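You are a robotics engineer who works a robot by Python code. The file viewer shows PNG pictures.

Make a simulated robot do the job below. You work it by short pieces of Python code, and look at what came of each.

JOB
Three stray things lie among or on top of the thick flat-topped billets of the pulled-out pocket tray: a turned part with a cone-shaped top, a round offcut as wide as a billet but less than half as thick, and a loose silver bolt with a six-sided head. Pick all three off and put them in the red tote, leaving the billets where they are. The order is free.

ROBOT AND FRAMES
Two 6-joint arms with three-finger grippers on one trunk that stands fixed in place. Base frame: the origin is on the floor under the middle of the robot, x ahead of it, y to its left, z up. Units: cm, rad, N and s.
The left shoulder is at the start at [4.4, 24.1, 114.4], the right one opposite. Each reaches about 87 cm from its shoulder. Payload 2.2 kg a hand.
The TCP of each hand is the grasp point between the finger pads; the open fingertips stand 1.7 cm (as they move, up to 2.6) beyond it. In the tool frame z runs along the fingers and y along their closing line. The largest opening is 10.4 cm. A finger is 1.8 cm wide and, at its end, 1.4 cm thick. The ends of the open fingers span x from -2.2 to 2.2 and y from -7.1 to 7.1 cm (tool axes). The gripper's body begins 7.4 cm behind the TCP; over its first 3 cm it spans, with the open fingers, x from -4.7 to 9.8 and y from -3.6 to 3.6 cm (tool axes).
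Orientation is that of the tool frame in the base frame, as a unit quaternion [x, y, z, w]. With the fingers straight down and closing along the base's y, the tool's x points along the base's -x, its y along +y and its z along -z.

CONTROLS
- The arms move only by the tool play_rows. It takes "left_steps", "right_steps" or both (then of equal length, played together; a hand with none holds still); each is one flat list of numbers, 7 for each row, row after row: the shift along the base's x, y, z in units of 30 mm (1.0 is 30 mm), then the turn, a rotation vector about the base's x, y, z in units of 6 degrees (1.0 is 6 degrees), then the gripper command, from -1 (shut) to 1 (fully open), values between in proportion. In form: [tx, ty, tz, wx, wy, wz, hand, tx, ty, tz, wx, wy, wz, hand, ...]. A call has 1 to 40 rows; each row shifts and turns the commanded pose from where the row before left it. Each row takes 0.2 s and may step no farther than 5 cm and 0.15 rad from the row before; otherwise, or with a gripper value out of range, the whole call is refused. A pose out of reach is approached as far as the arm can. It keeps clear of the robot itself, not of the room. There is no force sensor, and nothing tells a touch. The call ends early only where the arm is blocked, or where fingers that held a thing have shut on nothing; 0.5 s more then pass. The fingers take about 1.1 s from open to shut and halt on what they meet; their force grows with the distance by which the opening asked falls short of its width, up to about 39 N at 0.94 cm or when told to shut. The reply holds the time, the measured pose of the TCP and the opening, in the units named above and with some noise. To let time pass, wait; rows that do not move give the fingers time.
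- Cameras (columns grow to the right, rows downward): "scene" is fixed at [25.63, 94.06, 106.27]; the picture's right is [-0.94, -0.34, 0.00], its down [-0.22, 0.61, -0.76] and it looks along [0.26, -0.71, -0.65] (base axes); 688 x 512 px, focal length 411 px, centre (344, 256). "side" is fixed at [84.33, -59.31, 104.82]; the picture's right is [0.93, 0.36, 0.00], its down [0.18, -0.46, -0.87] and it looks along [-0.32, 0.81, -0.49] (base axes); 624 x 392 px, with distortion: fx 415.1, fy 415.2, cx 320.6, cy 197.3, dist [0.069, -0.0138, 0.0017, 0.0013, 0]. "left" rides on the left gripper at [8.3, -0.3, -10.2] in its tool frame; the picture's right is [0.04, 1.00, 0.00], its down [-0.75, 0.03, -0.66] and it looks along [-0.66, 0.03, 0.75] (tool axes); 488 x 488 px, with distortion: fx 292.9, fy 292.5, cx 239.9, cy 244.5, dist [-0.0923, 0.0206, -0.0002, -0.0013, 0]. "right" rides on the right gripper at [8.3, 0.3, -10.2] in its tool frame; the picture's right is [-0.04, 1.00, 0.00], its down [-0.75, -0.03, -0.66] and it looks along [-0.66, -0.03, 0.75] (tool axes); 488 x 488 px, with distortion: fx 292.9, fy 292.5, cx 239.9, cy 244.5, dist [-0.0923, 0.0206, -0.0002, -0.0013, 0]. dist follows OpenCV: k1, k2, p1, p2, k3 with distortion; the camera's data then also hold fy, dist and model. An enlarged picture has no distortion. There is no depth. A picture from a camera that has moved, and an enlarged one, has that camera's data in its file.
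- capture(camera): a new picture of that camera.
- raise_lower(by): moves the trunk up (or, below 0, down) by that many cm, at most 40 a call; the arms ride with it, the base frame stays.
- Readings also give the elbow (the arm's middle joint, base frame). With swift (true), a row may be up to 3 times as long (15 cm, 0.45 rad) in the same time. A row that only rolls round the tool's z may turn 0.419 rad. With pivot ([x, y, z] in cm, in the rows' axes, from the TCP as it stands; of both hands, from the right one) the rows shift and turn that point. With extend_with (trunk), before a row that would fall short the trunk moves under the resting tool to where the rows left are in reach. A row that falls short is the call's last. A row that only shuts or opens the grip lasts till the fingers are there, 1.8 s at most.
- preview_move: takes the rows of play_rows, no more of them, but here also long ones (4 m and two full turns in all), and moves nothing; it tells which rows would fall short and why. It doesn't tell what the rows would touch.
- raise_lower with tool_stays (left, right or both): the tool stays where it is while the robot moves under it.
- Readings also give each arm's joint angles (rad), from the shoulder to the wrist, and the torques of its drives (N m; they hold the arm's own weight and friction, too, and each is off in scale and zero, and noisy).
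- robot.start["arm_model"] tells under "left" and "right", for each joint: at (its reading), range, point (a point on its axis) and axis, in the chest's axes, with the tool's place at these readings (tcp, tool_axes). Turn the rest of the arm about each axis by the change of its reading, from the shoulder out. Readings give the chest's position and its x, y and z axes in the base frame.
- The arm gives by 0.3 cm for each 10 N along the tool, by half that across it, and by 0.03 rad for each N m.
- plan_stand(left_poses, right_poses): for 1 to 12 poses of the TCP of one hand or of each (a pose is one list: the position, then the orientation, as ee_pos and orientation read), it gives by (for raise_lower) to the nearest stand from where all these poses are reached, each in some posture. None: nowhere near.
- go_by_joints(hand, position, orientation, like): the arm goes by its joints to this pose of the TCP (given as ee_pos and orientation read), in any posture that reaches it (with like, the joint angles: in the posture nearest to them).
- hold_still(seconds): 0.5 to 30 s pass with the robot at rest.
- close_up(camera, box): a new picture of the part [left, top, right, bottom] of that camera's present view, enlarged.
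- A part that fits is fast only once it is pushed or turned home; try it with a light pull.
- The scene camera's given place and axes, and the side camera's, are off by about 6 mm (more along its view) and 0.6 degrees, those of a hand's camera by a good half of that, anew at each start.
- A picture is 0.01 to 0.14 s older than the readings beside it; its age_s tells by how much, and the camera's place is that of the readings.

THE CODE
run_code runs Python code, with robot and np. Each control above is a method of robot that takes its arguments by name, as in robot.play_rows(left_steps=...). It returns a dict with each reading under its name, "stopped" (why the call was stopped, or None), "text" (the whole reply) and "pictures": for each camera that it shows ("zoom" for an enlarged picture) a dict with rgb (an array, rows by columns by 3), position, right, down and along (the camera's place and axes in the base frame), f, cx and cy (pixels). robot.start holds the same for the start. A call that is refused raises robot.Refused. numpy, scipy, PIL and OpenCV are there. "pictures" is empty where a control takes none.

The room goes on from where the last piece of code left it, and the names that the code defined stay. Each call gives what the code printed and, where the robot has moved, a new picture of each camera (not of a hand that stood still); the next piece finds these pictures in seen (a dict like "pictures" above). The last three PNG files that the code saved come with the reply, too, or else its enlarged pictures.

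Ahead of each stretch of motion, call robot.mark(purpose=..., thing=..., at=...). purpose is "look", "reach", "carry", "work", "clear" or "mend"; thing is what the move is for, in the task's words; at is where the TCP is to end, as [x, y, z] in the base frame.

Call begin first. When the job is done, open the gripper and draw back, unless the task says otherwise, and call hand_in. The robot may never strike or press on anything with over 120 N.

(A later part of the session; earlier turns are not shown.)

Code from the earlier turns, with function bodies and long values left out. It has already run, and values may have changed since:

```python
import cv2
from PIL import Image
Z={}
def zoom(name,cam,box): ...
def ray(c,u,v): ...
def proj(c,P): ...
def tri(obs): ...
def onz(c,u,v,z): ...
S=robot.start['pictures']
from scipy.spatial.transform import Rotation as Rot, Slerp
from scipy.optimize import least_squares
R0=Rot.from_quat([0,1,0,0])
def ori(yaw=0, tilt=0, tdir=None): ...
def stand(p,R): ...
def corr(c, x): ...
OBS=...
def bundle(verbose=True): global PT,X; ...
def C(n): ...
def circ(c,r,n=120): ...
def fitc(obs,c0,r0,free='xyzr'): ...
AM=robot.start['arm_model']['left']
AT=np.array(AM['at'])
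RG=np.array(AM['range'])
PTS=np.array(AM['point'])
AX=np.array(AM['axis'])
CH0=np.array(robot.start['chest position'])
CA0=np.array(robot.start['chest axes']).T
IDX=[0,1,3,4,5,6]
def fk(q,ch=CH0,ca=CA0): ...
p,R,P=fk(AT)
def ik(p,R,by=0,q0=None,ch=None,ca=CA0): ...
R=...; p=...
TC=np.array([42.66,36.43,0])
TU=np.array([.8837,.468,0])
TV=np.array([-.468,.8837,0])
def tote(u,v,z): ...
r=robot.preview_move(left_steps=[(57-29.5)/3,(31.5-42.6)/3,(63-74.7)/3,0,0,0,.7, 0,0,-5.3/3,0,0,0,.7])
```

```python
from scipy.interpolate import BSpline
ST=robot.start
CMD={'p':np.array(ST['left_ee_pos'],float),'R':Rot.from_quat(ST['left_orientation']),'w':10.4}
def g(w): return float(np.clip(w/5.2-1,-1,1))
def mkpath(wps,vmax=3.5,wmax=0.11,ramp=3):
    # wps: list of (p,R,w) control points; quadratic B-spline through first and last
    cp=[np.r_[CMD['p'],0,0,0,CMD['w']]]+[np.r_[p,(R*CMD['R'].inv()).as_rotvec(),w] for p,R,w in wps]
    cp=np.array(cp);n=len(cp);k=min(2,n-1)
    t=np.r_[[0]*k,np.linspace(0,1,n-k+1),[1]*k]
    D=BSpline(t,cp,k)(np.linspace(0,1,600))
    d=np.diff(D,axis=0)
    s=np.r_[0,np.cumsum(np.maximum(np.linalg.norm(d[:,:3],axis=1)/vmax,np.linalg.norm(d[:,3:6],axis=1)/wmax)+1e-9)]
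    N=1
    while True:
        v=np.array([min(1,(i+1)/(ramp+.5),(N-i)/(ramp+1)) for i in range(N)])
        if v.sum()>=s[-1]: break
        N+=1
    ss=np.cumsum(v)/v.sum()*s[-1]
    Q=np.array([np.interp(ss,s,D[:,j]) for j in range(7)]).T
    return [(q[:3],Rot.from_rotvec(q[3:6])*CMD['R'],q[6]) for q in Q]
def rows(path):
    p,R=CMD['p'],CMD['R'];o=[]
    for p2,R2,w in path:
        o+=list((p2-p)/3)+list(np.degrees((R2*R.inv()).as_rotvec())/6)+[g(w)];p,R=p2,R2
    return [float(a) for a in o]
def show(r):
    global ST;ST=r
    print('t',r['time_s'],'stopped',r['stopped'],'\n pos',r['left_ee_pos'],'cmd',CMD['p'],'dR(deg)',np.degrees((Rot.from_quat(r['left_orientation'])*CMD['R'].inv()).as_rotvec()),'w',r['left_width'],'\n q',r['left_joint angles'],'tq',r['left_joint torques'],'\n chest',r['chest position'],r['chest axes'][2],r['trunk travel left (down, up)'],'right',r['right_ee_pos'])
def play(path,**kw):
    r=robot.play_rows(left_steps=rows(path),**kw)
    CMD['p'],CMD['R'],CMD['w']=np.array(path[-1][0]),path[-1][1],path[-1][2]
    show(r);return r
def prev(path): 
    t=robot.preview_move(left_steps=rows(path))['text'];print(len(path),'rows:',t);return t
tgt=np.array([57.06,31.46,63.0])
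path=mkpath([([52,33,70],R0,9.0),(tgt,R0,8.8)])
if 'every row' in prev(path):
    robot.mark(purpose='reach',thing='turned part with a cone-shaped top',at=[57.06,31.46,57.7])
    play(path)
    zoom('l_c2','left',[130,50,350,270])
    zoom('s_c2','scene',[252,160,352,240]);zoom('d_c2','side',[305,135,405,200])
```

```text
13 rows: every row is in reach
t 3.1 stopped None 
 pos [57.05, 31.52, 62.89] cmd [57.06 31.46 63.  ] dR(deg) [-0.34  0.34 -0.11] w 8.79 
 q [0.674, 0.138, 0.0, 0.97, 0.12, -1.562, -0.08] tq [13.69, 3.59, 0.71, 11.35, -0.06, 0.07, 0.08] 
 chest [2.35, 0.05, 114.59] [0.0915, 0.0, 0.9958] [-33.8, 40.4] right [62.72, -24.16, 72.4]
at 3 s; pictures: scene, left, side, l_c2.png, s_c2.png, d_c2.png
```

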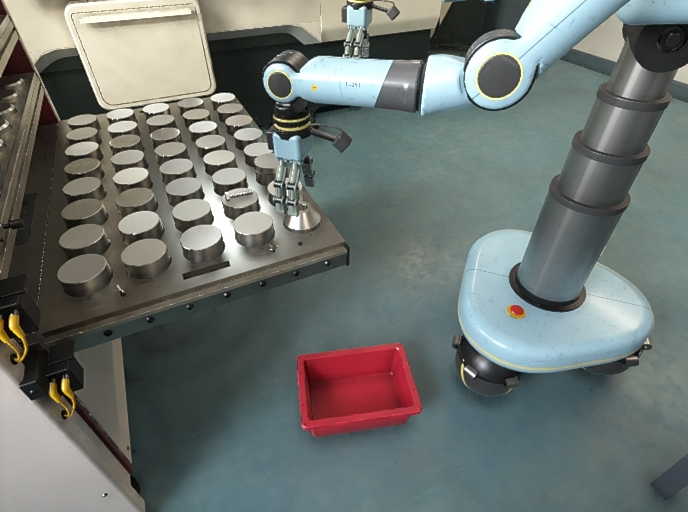

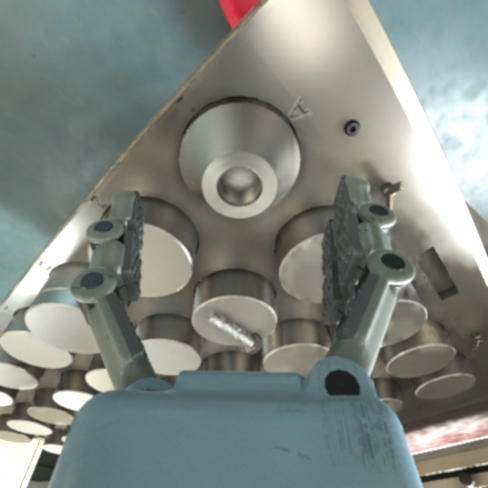

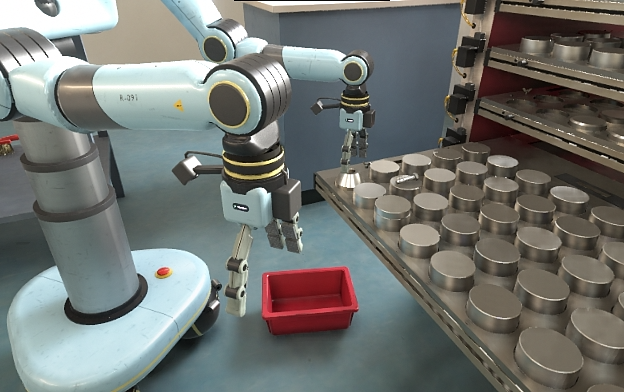

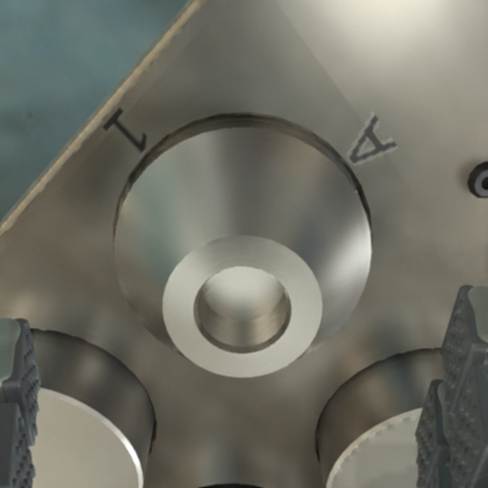

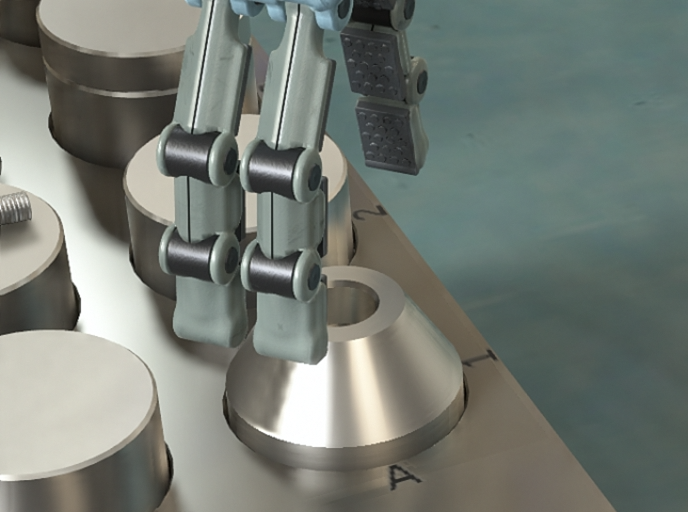

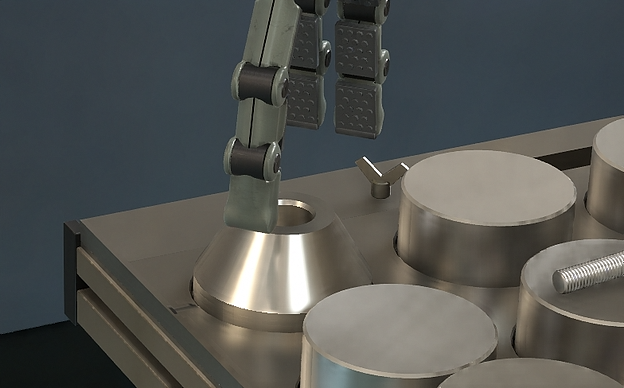

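```python
def up(n,box,k=4):
    a=Z[n]['rgb'][box[1]:box[3],box[0]:box[2]]
    a=cv2.resize(a,None,fx=k,fy=k,interpolation=cv2.INTER_CUBIC).copy()
    for x in range((box[0]+19)//20*20,box[2],20):
        X_=int((x-box[0]+.5)*k);cv2.line(a,(X_,0),(X_,8),(255,255,0),1);cv2.putText(a,str(x),(X_-12,20),0,.4,(255,255,0),1)
    for y in range((box[1]+19)//20*20,box[3],20):
        Y_=int((y-box[1]+.5)*k);cv2.line(a,(0,Y_),(8,Y_),(255,255,0),1);cv2.putText(a,str(y),(10,Y_+4),0,.4,(255,255,0),1)
    return a
Z['l_full2']=seen['left']
zoom('l_g1','left',[70,170,170,270]);zoom('l_g2','left',[305,160,425,280]);zoom('l_b2','left',[180,255,290,365])
```

```text
at 3 s; pictures: l_g1.png, l_g2.png, l_b2.png
```

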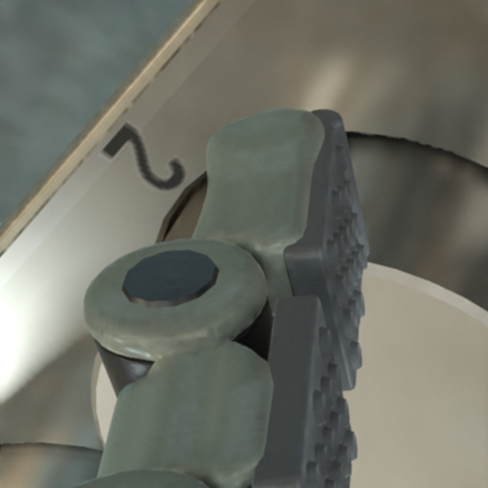

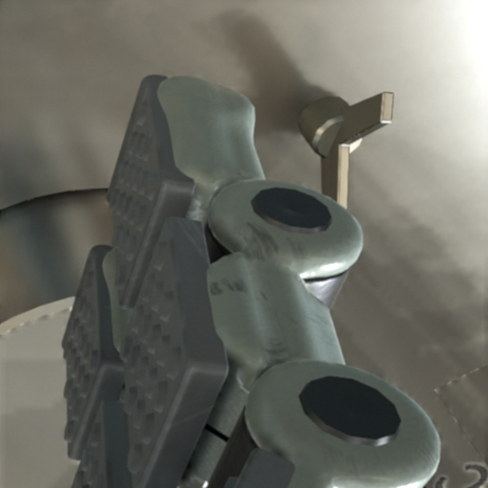

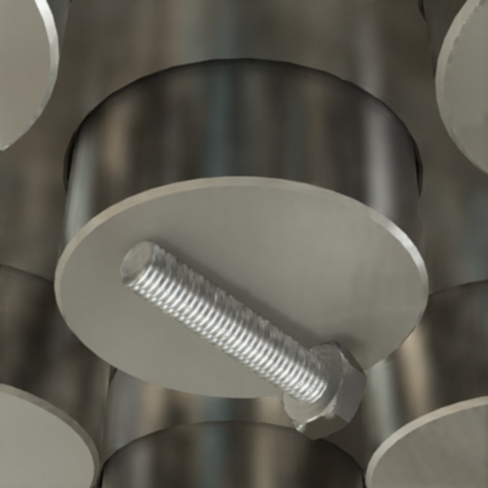

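```python
OBS['cone'].append(('l_c2',242.5,310))
OBS['A'].append(('l_c2',369,146));OBS['1'].append(('l_c2',125,131));OBS['screw'].append(('l_full2',352.5,128.5))
OBS['btip'].append(('l_b2',137,263));OBS['bhead'].append(('l_b2',324,390))
OBS['f1']=[('l_g1',330,110),('s_c2',417,175)]
OBS['f3']=[('l_g2',97,246),('d_c2',336,133)]
OBS['pin1']=[('l_g1',170,276),('s_c2',421,82)]
OBS['pin2']=[('l_g2',291,209),('s_c2',314,277)]
OBS['pin3']=[('l_g2',350,408),('s_c2',315,178)]
OBS['2']=[('l_g1',143,160),('s_cone',379,113)]
bundle()
print(ST['left_ee_pos'])
ct=fitc([('l_c2',[(162,307),(323,306),(242,235),(242,378)]),('s_cone',[(247,236),(426,229),(336,183),(336,283)])],PT['cone'],2);print(ct)
sh=fitc([('l_c2',[(113,245),(372,245),(242,127)]),('s_cone',[(186,340),(502,330),(340,426),(250,411),(450,399)]),('d_cone',[(157,205),(280,252),(200,239)])],PT['cone']-[0,0,3],3.6);print(sh)
pk=fitc([('l_c2',[(242,113),(150,151),(335,151)]),('s_cone',[(182,368),(510,350),(340,457),(250,441)]),('d_cone',[(152,220),(280,277)])],PT['cone']-[0,0,3.6],3.6);print(pk)
def ov(n,curves,name=None):
    a=cv2.resize(Z[n]['rgb'],None,fx=1.5,fy=1.5,interpolation=cv2.INTER_CUBIC).copy()
    for P in curves:
        for u,v in proj(C(n),P): cv2.circle(a,(int(round(u*1.5)),int(round(v*1.5))),1,(255,0,0),-1)
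    Image.fromarray(a).save(name or 'ov_'+n+'.png')
cs=[circ([d[0]['x'],d[0]['y'],d[0]['z']],d[0]['r'],60) for d in (ct,sh,pk)]
for n in ('l_c2','s_cone','d_cone'): ov(n,cs)
```

```text
rms 0.427807054793605 {'s': array([-0.24,  0.03,  0.52, -0.4 ,  0.5 ,  0.08]), 'd': array([-0.23, -0.05,  0.33, -0.06,  0.06,  0.23]), 'l': array([-0.  ,  0.02, -0.1 ,  0.41,  0.33, -0.09])}
nr [34.04 21.41 10.53] [0.25 0.28 0.43]
nl [25.02 38.45 10.54] [0.26 0.28 0.45]
fr [59.25 34.74 10.5 ] [0.28 0.27 0.42]
fl [50.23 51.79 10.48] [0.28 0.28 0.44]
h1 [31.65 25.99 10.55] [0.25 0.28 0.43]
h2 [27.4  33.94 10.56] [0.26 0.28 0.44]
h3 [56.81 39.3  10.46] [0.28 0.27 0.43]
h4 [52.63 47.25 10.48] [0.28 0.28 0.44]
cone [56.7  31.63 58.71] [0.22 0.21 0.26]
B1 [63.8  38.71 57.97] [0.24 0.21 0.27]
A2 [63.66 24.66 58.01] [0.23 0.22 0.26]
off [70.55 17.72 59.62] [0.23 0.23 0.26]
btip [68.83 29.7  58.56] [0.23 0.21 0.26]
bhead [72.62 33.56 58.91] [0.24 0.21 0.26]
A [53.33 35.   55.17] [0.22 0.21 0.26]
1 [53.33 28.31 55.15] [0.22 0.21 0.27]
screw [54.17 38.46 55.37] [0.23 0.21 0.26]
floor_nr [34.93 24.7   0.56] [0.27 0.34 0.61]
f1 [56.08 26.5  60.53] [0.23 0.21 0.27]
f3 [57.43 36.54 60.47] [0.23 0.21 0.27]
pin1 [56.   25.95 63.63] [0.23 0.21 0.27]
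pin2 [54.71 37.14 63.63] [0.22 0.21 0.25]
pin3 [54.73 36.55 66.57] [0.22 0.2  0.24]
2 [60.28 21.34 55.1 ] [0.24 0.22 0.3 ]
[57.05, 31.52, 62.89]
({'x': 56.7, 'y': 31.65, 'z': 58.77, 'r': 2.1}, array([ 0.02,  0.01,  0.01, -0.  ,  0.01, -0.01, -0.02, -0.02]))
({'x': 56.68, 'y': 31.63, 'z': 55.92, 'r': 3.83}, array([ 0.  ,  0.02, -0.02,  0.  , -0.05, -0.01, -0.01,  0.02,  0.04, -0.02,  0.02]))
({'x': 56.7, 'y': 31.62, 'z': 55.12, 'r': 3.97}, array([ 0.01, -0.03,  0.01,  0.01, -0.01,  0.01, -0.03,  0.01,  0.01]))
at 3 s; pictures: ov_l_c2.png, ov_s_cone.png, ov_d_cone.png
```

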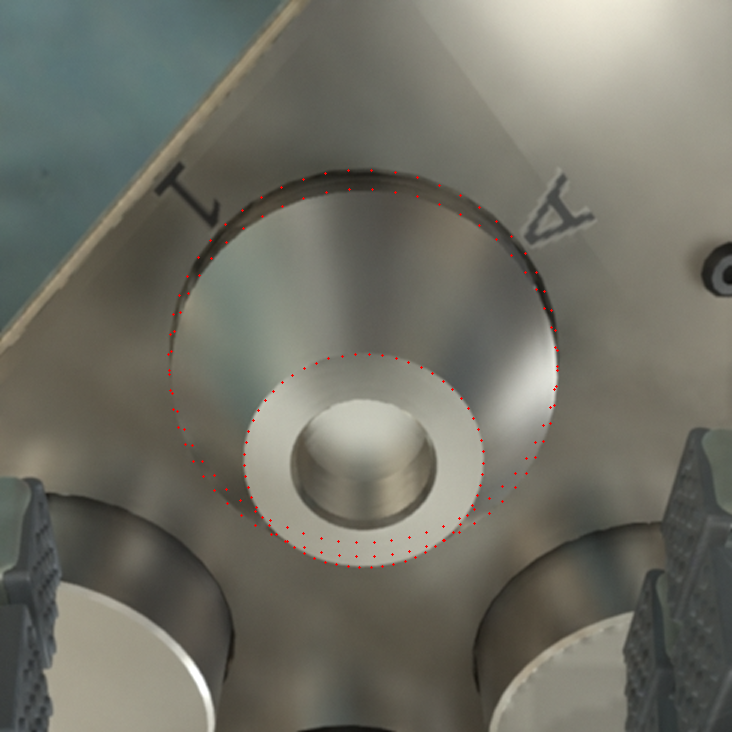

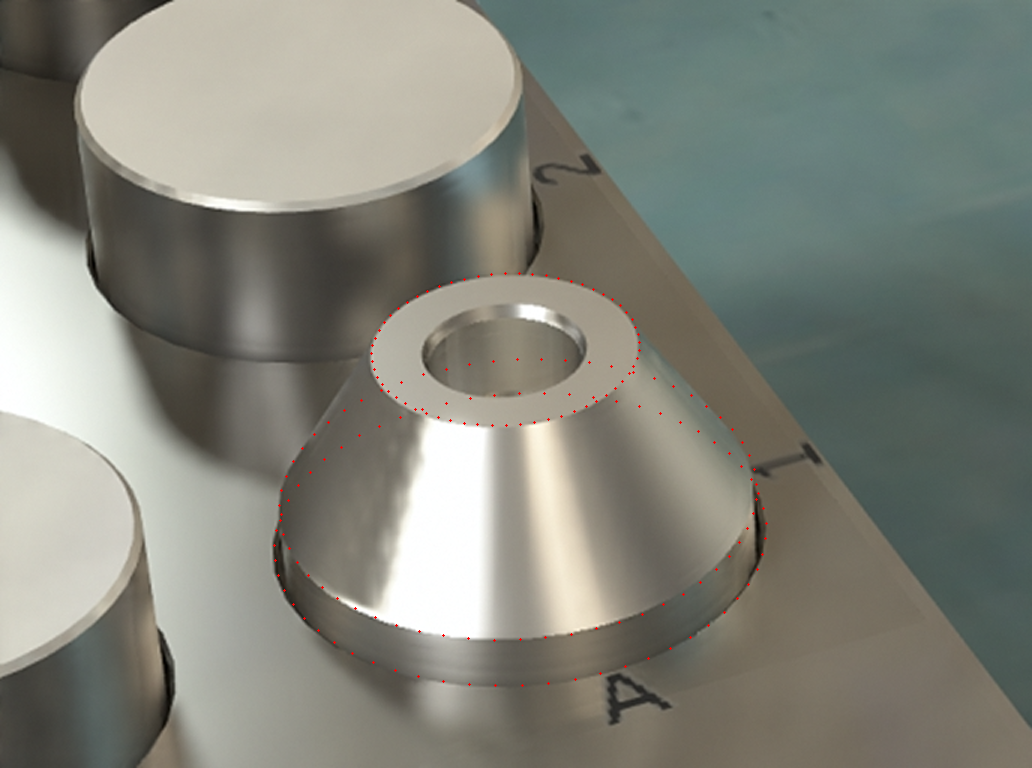

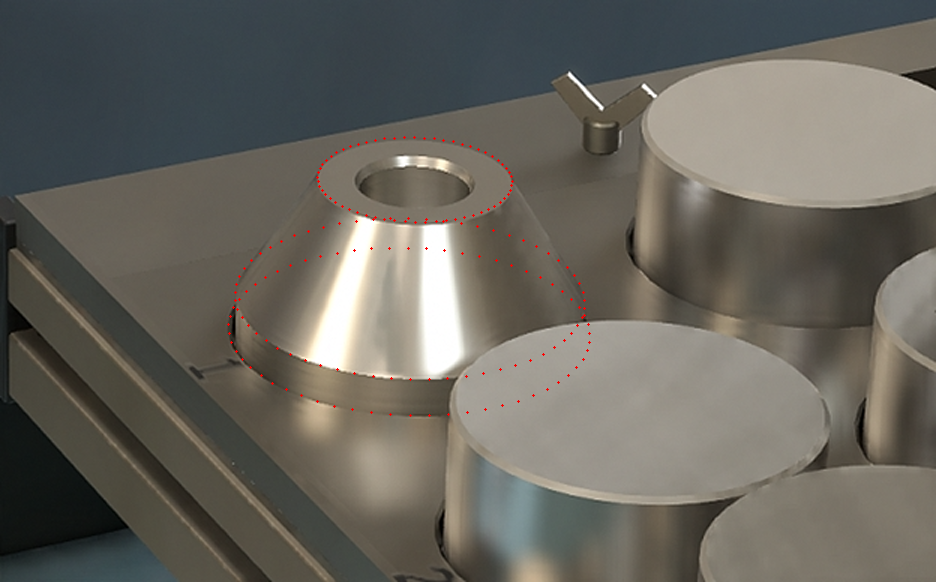

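```python
def intool(n,u,v,xt,st):
    p,d=ray(C(n),u,v);R=Rot.from_quat(st['left_orientation']).inv()
    p=R.apply(p-st['left_ee_pos']);d=R.apply(d);return p+d*(xt-p[0])/d[0]
S0=robot.start;S2=ST
print('open pin3',intool('l_f2',316,293,2.33,S0),'pin2',intool('l_f2',291,156,2.33,S0),'tip',intool('l_f2',202,63,2.2,S0),'pin1',intool('l_f1',164,189,1.05,S0),'tip1',intool('l_f1',260,78,.95,S0))
print('now pin3',intool('l_g2',350,408,2.33,S2),'pin2',intool('l_g2',291,209,2.33,S2),'tip',intool('l_g2',150,75,2.2,S2),'pin1',intool('l_g1',170,276,1.05,S2),'tip1',intool('l_g1',330,110,.95,S2))
for xt in (2.3,2.6,2.9): print('pivot',intool('l_full2',342,383,xt,S2))
for uv in [(330,110),(334,128),(322,250),(318,298)]: print('single pad',uv,intool('l_g1',*uv,.92,S2))
for uv in [(150,75),(146,92),(165,181),(172,218),(198,368)]: print('double pad',uv,intool('l_g2',*uv,2.2,S2))
print(tri([(C('l_g1'),322,250),(C('s_c2'),411,107)]))
Image.fromarray(np.hstack([up('s_c2',[330,10,450,190]),up('d_c2',[280,0,400,180])])).save('t.png')
a=np.hstack([up('l_g1',[260,90,390,420],3),up('l_g2',[90,60,240,390],3)]);Image.fromarray(np.clip((a.astype(float)-30)*2.2,0,255).astype('uint8')).save('t2.png')
```

```text
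open pin3 [ 2.33  5.38 -4.21] pin2 [ 2.33  6.34 -1.36] tip [2.2  6.13 1.71] pin1 [ 1.05 -6.09 -1.38] tip1 [ 0.95 -5.86  1.68]
now pin3 [ 2.33  5.01 -3.69] pin2 [ 2.33  5.64 -0.72] tip [2.2  5.08 2.43] pin1 [ 1.05 -5.58 -0.69] tip1 [ 0.95 -5.01  2.4 ]
pivot [ 2.3   2.27 -7.59]
pivot [ 2.6   2.15 -7.72]
pivot [ 2.9   2.03 -7.85]
single pad (330, 110) [ 0.92 -5.03  2.45]
single pad (334, 128) [ 0.92 -4.89  2.09]
single pad (322, 250) [ 0.92 -4.44 -0.06]
single pad (318, 298) [ 0.92 -4.28 -0.77]
double pad (150, 75) [2.2  5.08 2.43]
double pad (146, 92) [2.2  4.91 1.97]
double pad (165, 181) [ 2.2   4.55 -0.05]
double pad (172, 218) [ 2.2   4.42 -0.77]
double pad (198, 368) [ 2.2   3.96 -3.1 ]
(array([55.79, 27.29, 63.5 ]), [0.04, 0.04])
at 3 s; pictures: t.png, t2.png
```

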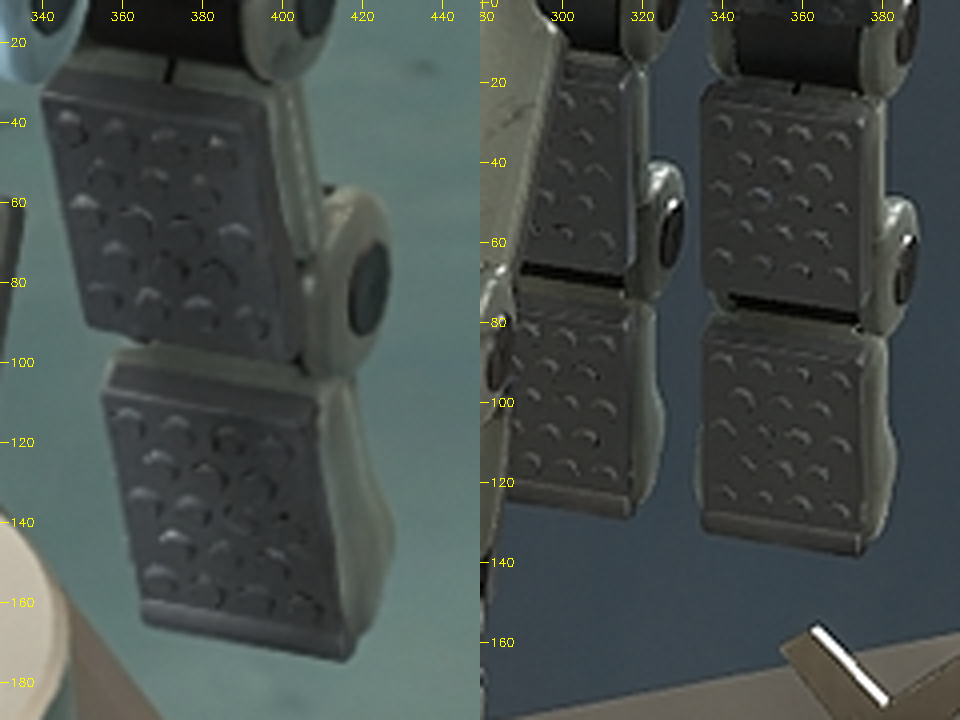

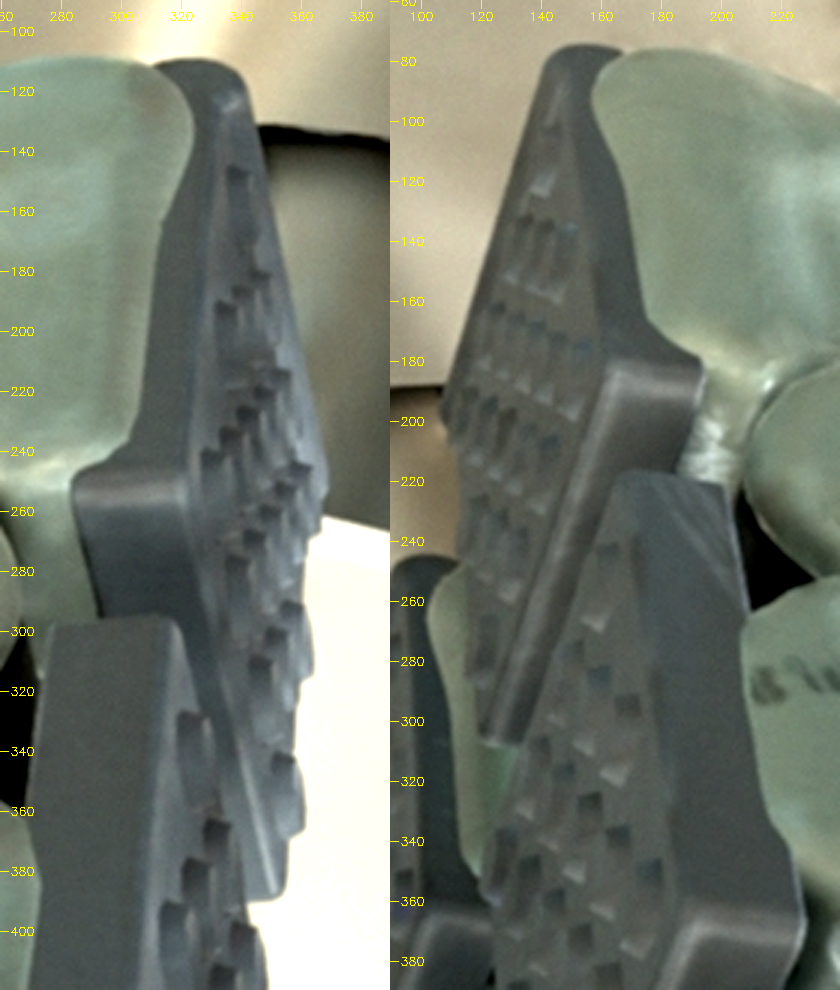

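```python
Ms=[];ps=[];EE=[];QQ=[]
for i in range(10):
    r=robot.capture(camera='left');c=r['pictures']['left']
    if 'left_ee_pos' not in r: print(r.keys());break
    Ri=Rot.from_quat(r['left_orientation']).inv()
    Ms.append(Ri.apply(np.array([c['right'],c['down'],c['along']])));ps.append(Ri.apply(c['position']-r['left_ee_pos']));EE.append(r['left_ee_pos']);QQ.append(np.degrees((Ri.inv()*R0.inv()).as_rotvec()))
if Ms:
    print(np.mean(EE,0),np.std(EE,0),np.mean(QQ,0),np.std(QQ,0));print(np.mean(ps,0),np.std(ps,0))
else:
    c=S0['pictures']['left'];Ri=Rot.from_quat(S0['left_orientation']).inv()
    Ms.append(Ri.apply(np.array([c['right'],c['down'],c['along']])));ps.append(Ri.apply(c['position']-S0['left_ee_pos']))
MM=np.mean(Ms,0);MP=np.mean(ps,0)
def CT(n):
    c=dict(Z[n]);c['position']=MP;c['right'],c['down'],c['along']=MM;return corr(c,X['l'])
def it(n,u,v,xt):
    p,d=ray(CT(n),u,v);return p+d*(xt-p[0])/d[0]
print('open pin3',it('l_f2',316,293,2.33),'pin2',it('l_f2',291,156,2.33),'tip',it('l_f2',202,63,2.2),'pin0',it('l_f1',145,353,1.05),'pin1',it('l_f1',164,189,1.05),'tip1',it('l_f1',260,78,.95))
print('now  pin3',it('l_g2',350,408,2.33),'pin2',it('l_g2',291,209,2.33),'tip',it('l_g2',150,75,2.2),'pin0',it('l_full2',91.5,280,1.05),'pin1',it('l_g1',170,276,1.05),'tip1',it('l_g1',330,110,.95))
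for n in ('l_f1','l_f2','l_cone','l_tote','l_full2','l_c2','l_g1','l_g2','l_b2'): print(n,Z[n]['position'],np.array(Z[n]['along'])*100)
```

```text
dict_keys(['stopped', 'text', 'taken', 'pictures'])
open pin3 [ 2.33  5.38 -4.21] pin2 [ 2.33  6.34 -1.36] tip [2.2  6.13 1.71] pin0 [ 1.05 -5.12 -4.21] pin1 [ 1.05 -6.09 -1.38] tip1 [ 0.95 -5.86  1.68]
now  pin3 [ 2.33  4.96 -3.89] pin2 [ 2.33  5.58 -0.98] tip [2.2  5.04 2.12] pin0 [ 1.05 -4.71 -3.89] pin1 [ 1.05 -5.34 -0.98] tip1 [ 0.95 -4.8   2.06]
l_f1 [21.23 42.48 84.93] [ 65.5    2.48 -75.53]
l_f2 [21.23 42.48 84.93] [ 65.5    2.48 -75.53]
l_cone [21.23 42.48 84.93] [ 65.5    2.48 -75.53]
l_tote [21.23 42.48 84.93] [ 65.5    2.48 -75.53]
l_full2 [48.64 31.37 73.15] [ 65.17   1.9  -75.83]
l_c2 [48.64 31.37 73.15] [ 65.17   1.9  -75.83]
l_g1 [48.64 31.37 73.15] [ 65.17   1.9  -75.83]
l_g2 [48.64 31.37 73.15] [ 65.17   1.9  -75.83]
l_b2 [48.64 31.37 73.15] [ 65.17   1.9  -75.83]
at 3 s; pictures: none, as the robot has not moved
```

```python
MP=np.array([8.3,-.3,-10.2])
tgt=np.array([56.77,31.55,58.0])
path=mkpath([([56.77,31.55,61],R0,8.0),(tgt,R0,8.0)],vmax=1.6,ramp=2)
path=[(p,R,8.0) for p,R,w in path]
play(path)
zoom('l_c3','left',[100,150,400,400])
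zoom('s_c3','scene',[262,180,342,240]);zoom('d_c3','side',[315,155,395,205])
print(Z['l_c3']['position'],np.array(Z['l_c3']['along'])*100)
```

```text
t 4.6 stopped None 
 pos [56.81, 31.5, 57.98] cmd [56.77 31.55 58.  ] dR(deg) [-0.11 -0.11 -0.11] w 7.99 
 q [0.702, 0.126, 0.0, 0.763, 0.108, -1.377, -0.096] tq [14.32, 2.34, 0.77, 10.53, -0.19, 0.06, 0.11] 
 chest [2.35, 0.06, 114.59] [0.0915, 0.0001, 0.9958] [-33.8, 40.4] right [62.71, -24.16, 72.4]
[48.43 31.22 68.17] [ 65.72   2.21 -75.34]
at 5 s; pictures: scene, left, side, l_c3.png, s_c3.png, d_c3.png
```

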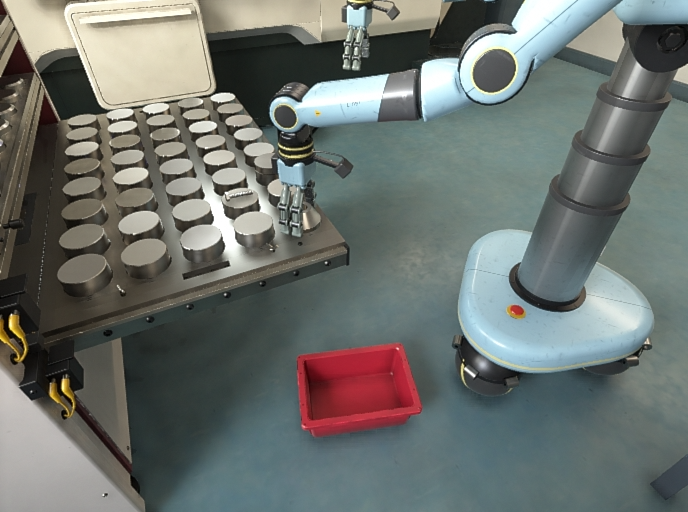

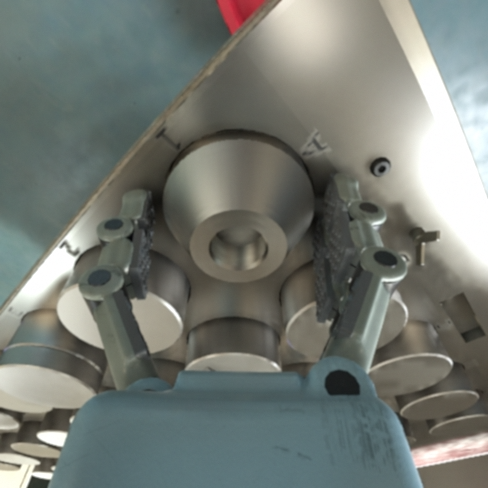

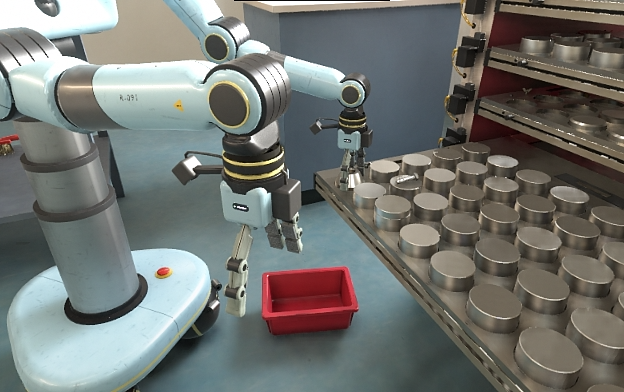

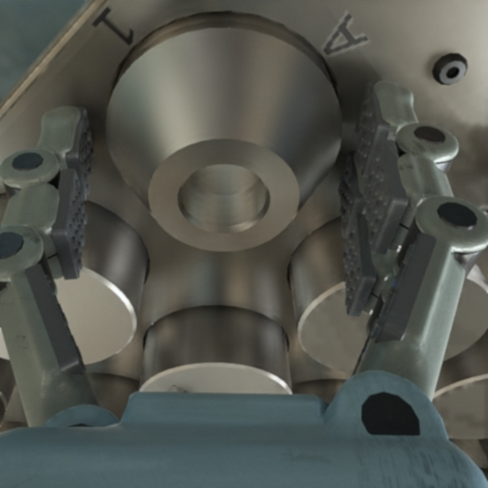

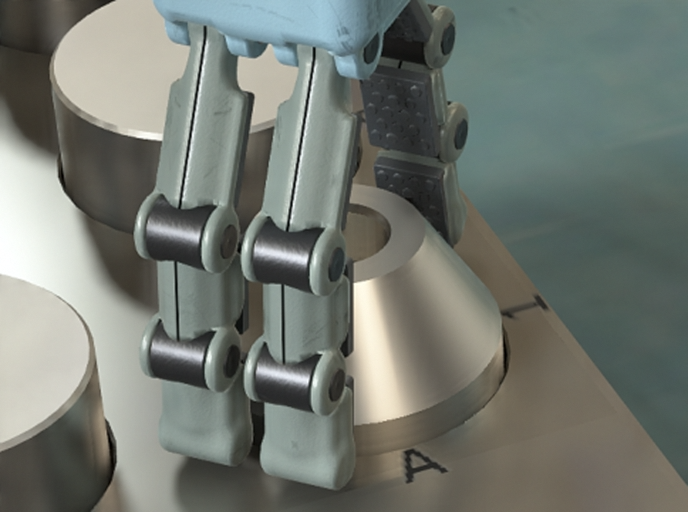

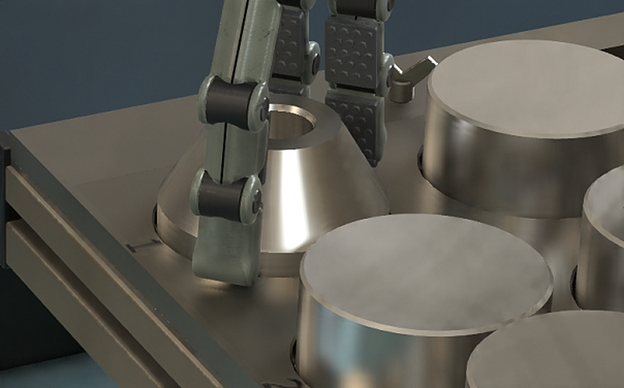

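```python
print(tri([(C('l_c3'),430,134),(C('s_c3'),337,385)]),tri([(C('l_c3'),27,161),(C('s_c3'),461,135)]),tri([(C('l_c3'),457,214),(C('s_c3'),337,264)]))
print(tri([(C('l_c3'),224,199),(C('s_cone'),336,232.5),(C('d_cone'),276,121.5)]),tri([(C('l_c3'),452,71),(C('s1'),472,440)]),tri([(C('l_c3'),113,25),(C('s_cone'),525,307)]))
# fixed cameras only: pins on the two sides of the single finger
def online(c,u,v,x):
    p,d=ray(c,u,v);return p+d*(x-p[0])/d[0]
def ony(c,u,v,y):
    p,d=ray(c,u,v);return p+d*(y-p[1])/d[1]
for y in (26.0,26.2,26.4): print(ony(C('s_c3'),461,135,y),ony(C('d_c3'),258,201,y))
for y in (25.8,26.0,26.2): print(ony(C('s_c2'),421,82,y),ony(C('d_c2'),277,162,y))
```

```text
(array([54.54, 36.72, 58.43]), [0.06, 0.06]) (array([55.86, 26.18, 58.39]), [0.08, 0.08]) (array([54.54, 36.24, 61.44]), [0.07, 0.07])
(array([56.76, 31.54, 58.73]), [0.05, 0.05, 0.04]) (array([54.26, 38.38, 55.31]), [0.05, 0.05]) (array([53.44, 28.12, 55.01]), [0.0, 0.0])
[55.88 26.   58.21] [57.91 26.   58.73]
[55.79 26.2  58.35] [57.84 26.2  58.62]
[55.7  26.4  58.49] [57.78 26.4  58.52]
[56.1  25.8  63.56] [58.06 25.8  63.8 ]
[56.01 26.   63.68] [58.   26.   63.71]
[55.92 26.2  63.81] [57.94 26.2  63.61]
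at 5 s; pictures: none, as the robot has not moved
```

```python
play([(CMD['p'],CMD['R'],0)])
zoom('l_c4','left',[100,150,400,400])
zoom('s_c4','scene',[262,180,342,240]);zoom('d_c4','side',[315,155,395,205])
```

```text
t 5.6 stopped None 
 pos [56.76, 31.51, 58.03] cmd [56.77 31.55 58.  ] dR(deg) [ 0.   -0.11 -0.11] w 7.11 
 q [0.702, 0.126, 0.0, 0.768, 0.106, -1.381, -0.094] tq [14.01, 2.85, 0.9, 10.54, 0.13, 0.32, 0.0] 
 chest [2.33, 0.05, 114.59] [0.0914, 0.0, 0.9958] [-33.8, 40.4] right [62.71, -24.17, 72.41]
at 6 s; pictures: scene, left, side, l_c4.png, s_c4.png, d_c4.png
```

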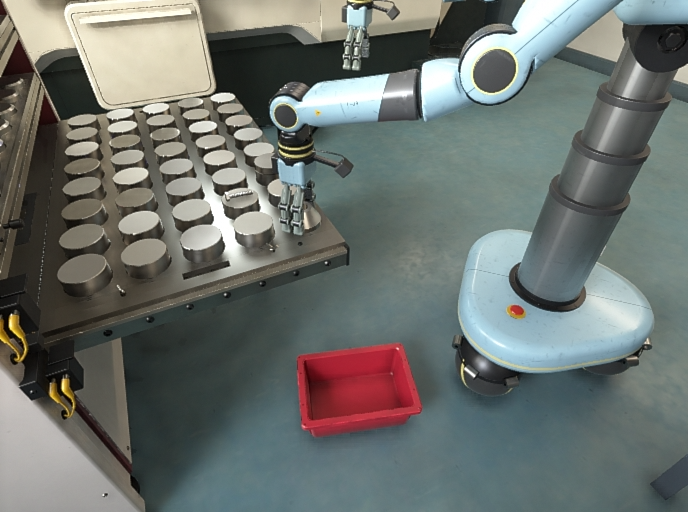

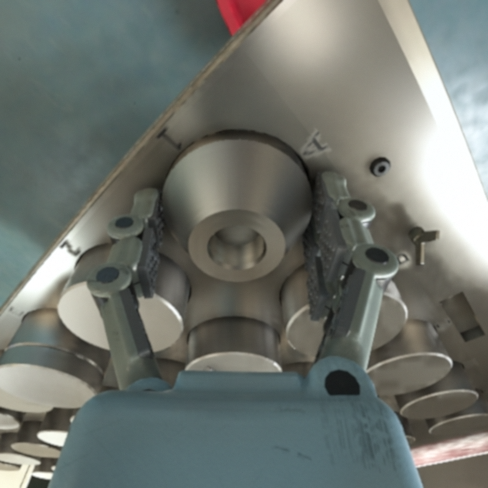

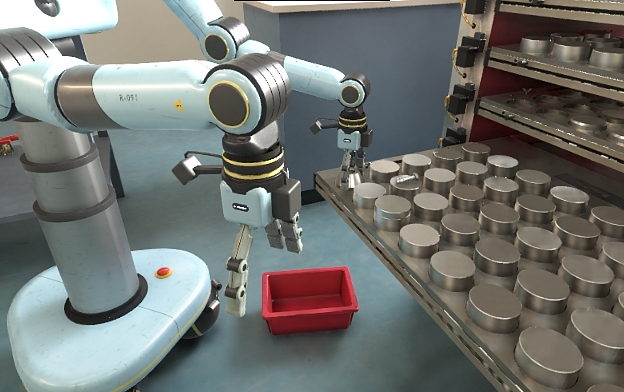

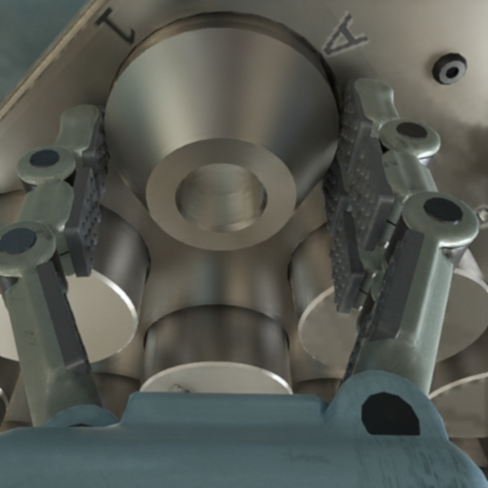

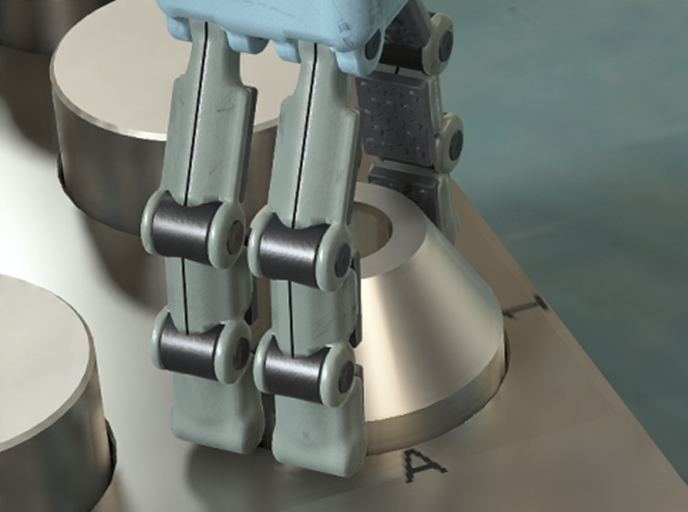

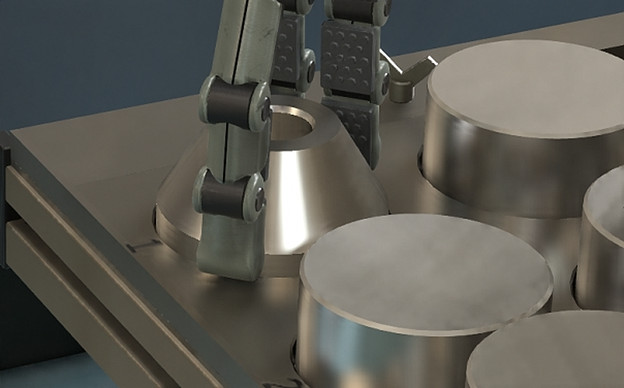

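```python
TC=np.mean([PT[k] for k in ('nr','nl','fr','fl')],0)*[1,1,0];print(TC,tote(-7.2,0,4))
robot.mark(purpose='carry',thing='turned part with a cone-shaped top',at=[float(a) for a in tote(-7.2,0,4.3).round(1)])
play(mkpath([(CMD['p']+[0,0,4.0],R0,0)],vmax=1.0,ramp=2))
zoom('l_c5','left',[100,150,400,400])
zoom('s_c5','scene',[262,175,342,235]);zoom('d_c5','side',[315,145,395,195])
```

```text
[42.13 36.6   0.  ] [35.77 33.23  4.  ]
t 7.4 stopped None 
 pos [56.78, 31.54, 62.06] cmd [56.77 31.55 62.  ] dR(deg) [0. 0. 0.] w 7.11 
 q [0.661, 0.136, 0.0, 0.958, 0.115, -1.532, -0.08] tq [15.11, 3.25, 0.62, 12.96, -0.17, -0.01, 0.18] 
 chest [2.39, 0.07, 114.58] [0.0919, 0.0002, 0.9958] [-33.8, 40.4] right [62.74, -24.15, 72.39]
at 7 s; pictures: scene, left, side, l_c5.png, s_c5.png, d_c5.png
```

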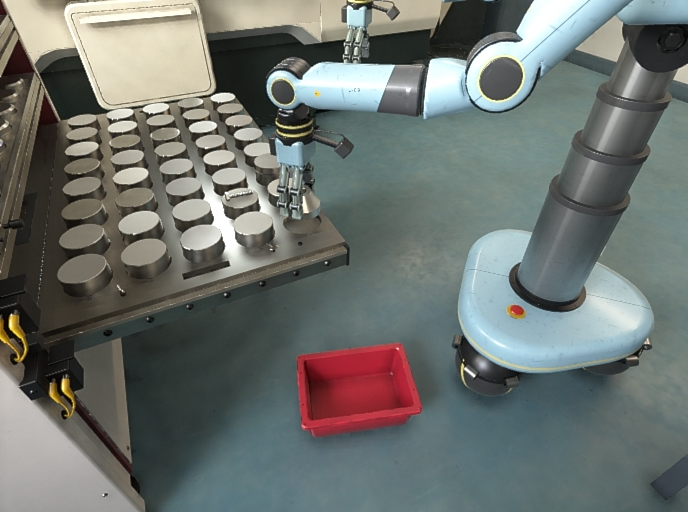

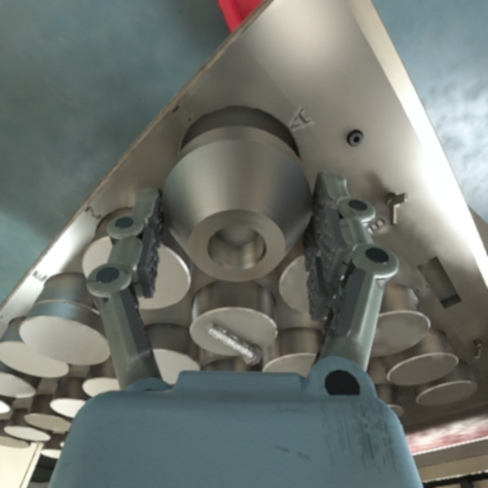

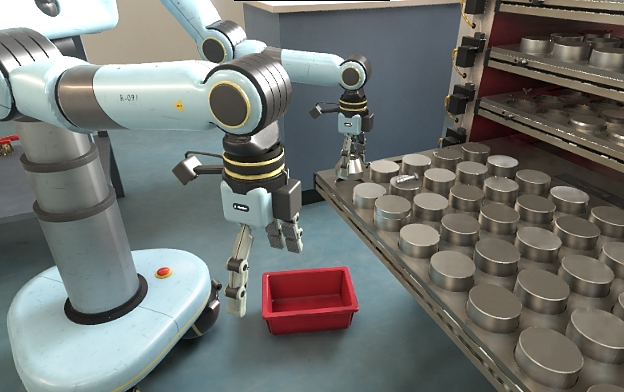

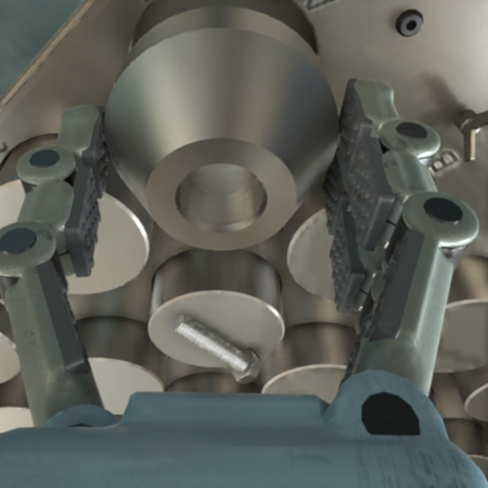

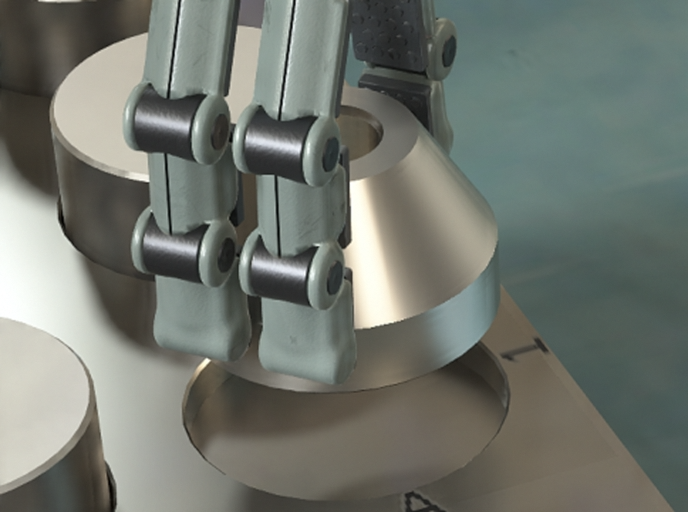

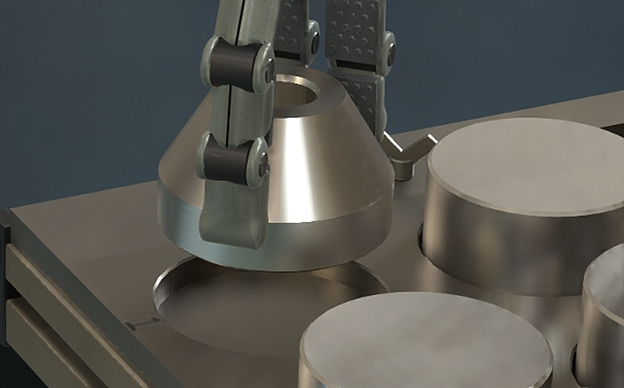

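```python
for k in ('scene','side','left'): Z[{'scene':'s','side':'d','left':'l'}[k]+'_full0']=S[k]
print('corner',tri([(C('s1'),675,448),(C('d1'),22,127),(C('l_f1'),452,197)]),'low',tri([(C('d1'),22,190),(C('l_f1'),468,130)]))
print('bottom',fitc([('s_c5',[(350,392),(440,370),(250,378)]),('d_c5',[(280,272),(200,259),(360,257)])],[56.7,31.6,58.3],3.83,'z'))
Rt=ori(28)
a=tote(-7.2,0,0)
path=mkpath([(np.array([44,32.6,62.5]),ori(14),0),(a+[0,0,62],ori(26),0),(a+[0,0,50],Rt,0)],vmax=2.6,ramp=4)
for p,R,w in path: print(p,ik(p,R)[2])
if 'every row' in prev(path): play(path)
```

```text
corner (array([45.62, 35.16, 54.63]), [0.08, 0.09, 0.13]) low (array([45.52, 35.22, 49.48]), [0.02, 0.02])
bottom ({'x': 56.7, 'y': 31.6, 'z': 58.06, 'r': 3.83}, array([-0.05,  0.01, -0.13,  0.05,  0.09, -0.02]))
[56.21 31.6  62.02] 0.46
[55.1  31.69 62.06] 0.44
[53.42 31.82 62.12] 0.4
[51.19 32.01 62.2 ] 0.36
[48.67 32.21 62.26] 0.33
[46.16 32.42 62.31] 0.3
[43.64 32.62 62.33] 0.29
[41.13 32.82 62.3 ] 0.28
[38.68 33.01 61.88] 0.29
[37.14 33.12 59.93] 0.35
[36.39 33.18 57.53] 0.42
[36.   33.21 55.04] 0.49
[35.85 33.22 53.03] 0.55
[35.79 33.23 51.51] 0.6
[35.77 33.23 50.5 ] 0.62
[35.77 33.23 50.  ] 0.62
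16 rows: every row is in reach
t 11.1 stopped None 
 pos [35.74, 33.15, 49.99] cmd [35.77 33.23 50.  ] dR(deg) [-0.11 -0.03 -0.23] w 7.11 
 q [0.033, 0.216, 0.0, 1.415, 0.222, -1.361, 0.45] tq [6.75, 5.32, 0.56, 11.96, -0.09, 0.01, -0.04] 
 chest [2.36, 0.07, 114.59] [0.0916, 0.0002, 0.9958] [-33.8, 40.4] right [62.73, -24.13, 72.37]
at 11 s; pictures: scene, left, side
```

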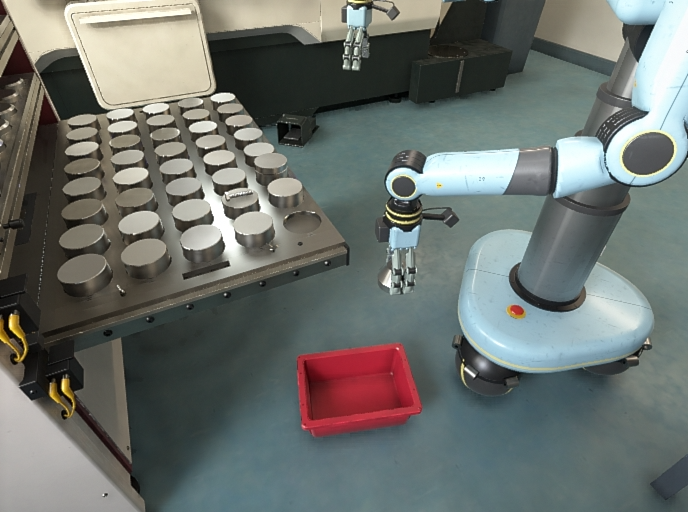

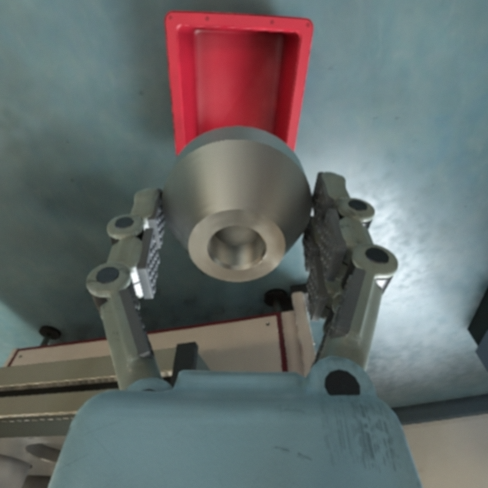

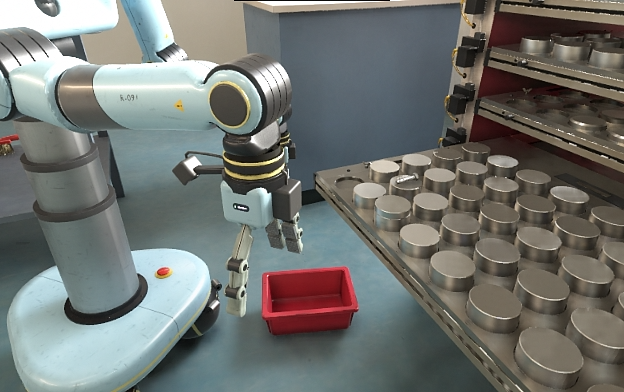

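```python
zoom('l_t2','left',[160,0,320,160])
def trunk(by,**kw):
    z0=ST['chest position'][2]
    r=robot.raise_lower(by=by,**kw)
    if 'left' not in kw.get('tool_stays','') and 'both' not in kw.get('tool_stays',''): CMD['p']=CMD['p']+[0,0,by]
    show(r);print(r['text'].split('\n')[0]);return r
trunk(-33.8)
zoom('l_t3','left',[60,0,420,360])
```

```text
t 15.9 stopped None 
 pos [35.91, 33.17, 16.19] cmd [35.77 33.23 16.2 ] dR(deg) [-0.08  0.33  0.24] w 7.11 
 q [0.15, 0.276, 0.0, 1.682, 0.269, -1.342, 0.524] tq [3.06, 5.65, 0.37, 10.31, -0.12, -0.18, -0.04] 
 chest [12.37, -0.02, 80.75] [0.4732, 0.0002, 0.8809] [0.0, 74.2] right [62.87, -24.08, 38.71]
time_s: 15.9
at 16 s; pictures: scene, right, left, side, l_t2.png, l_t3.png
```

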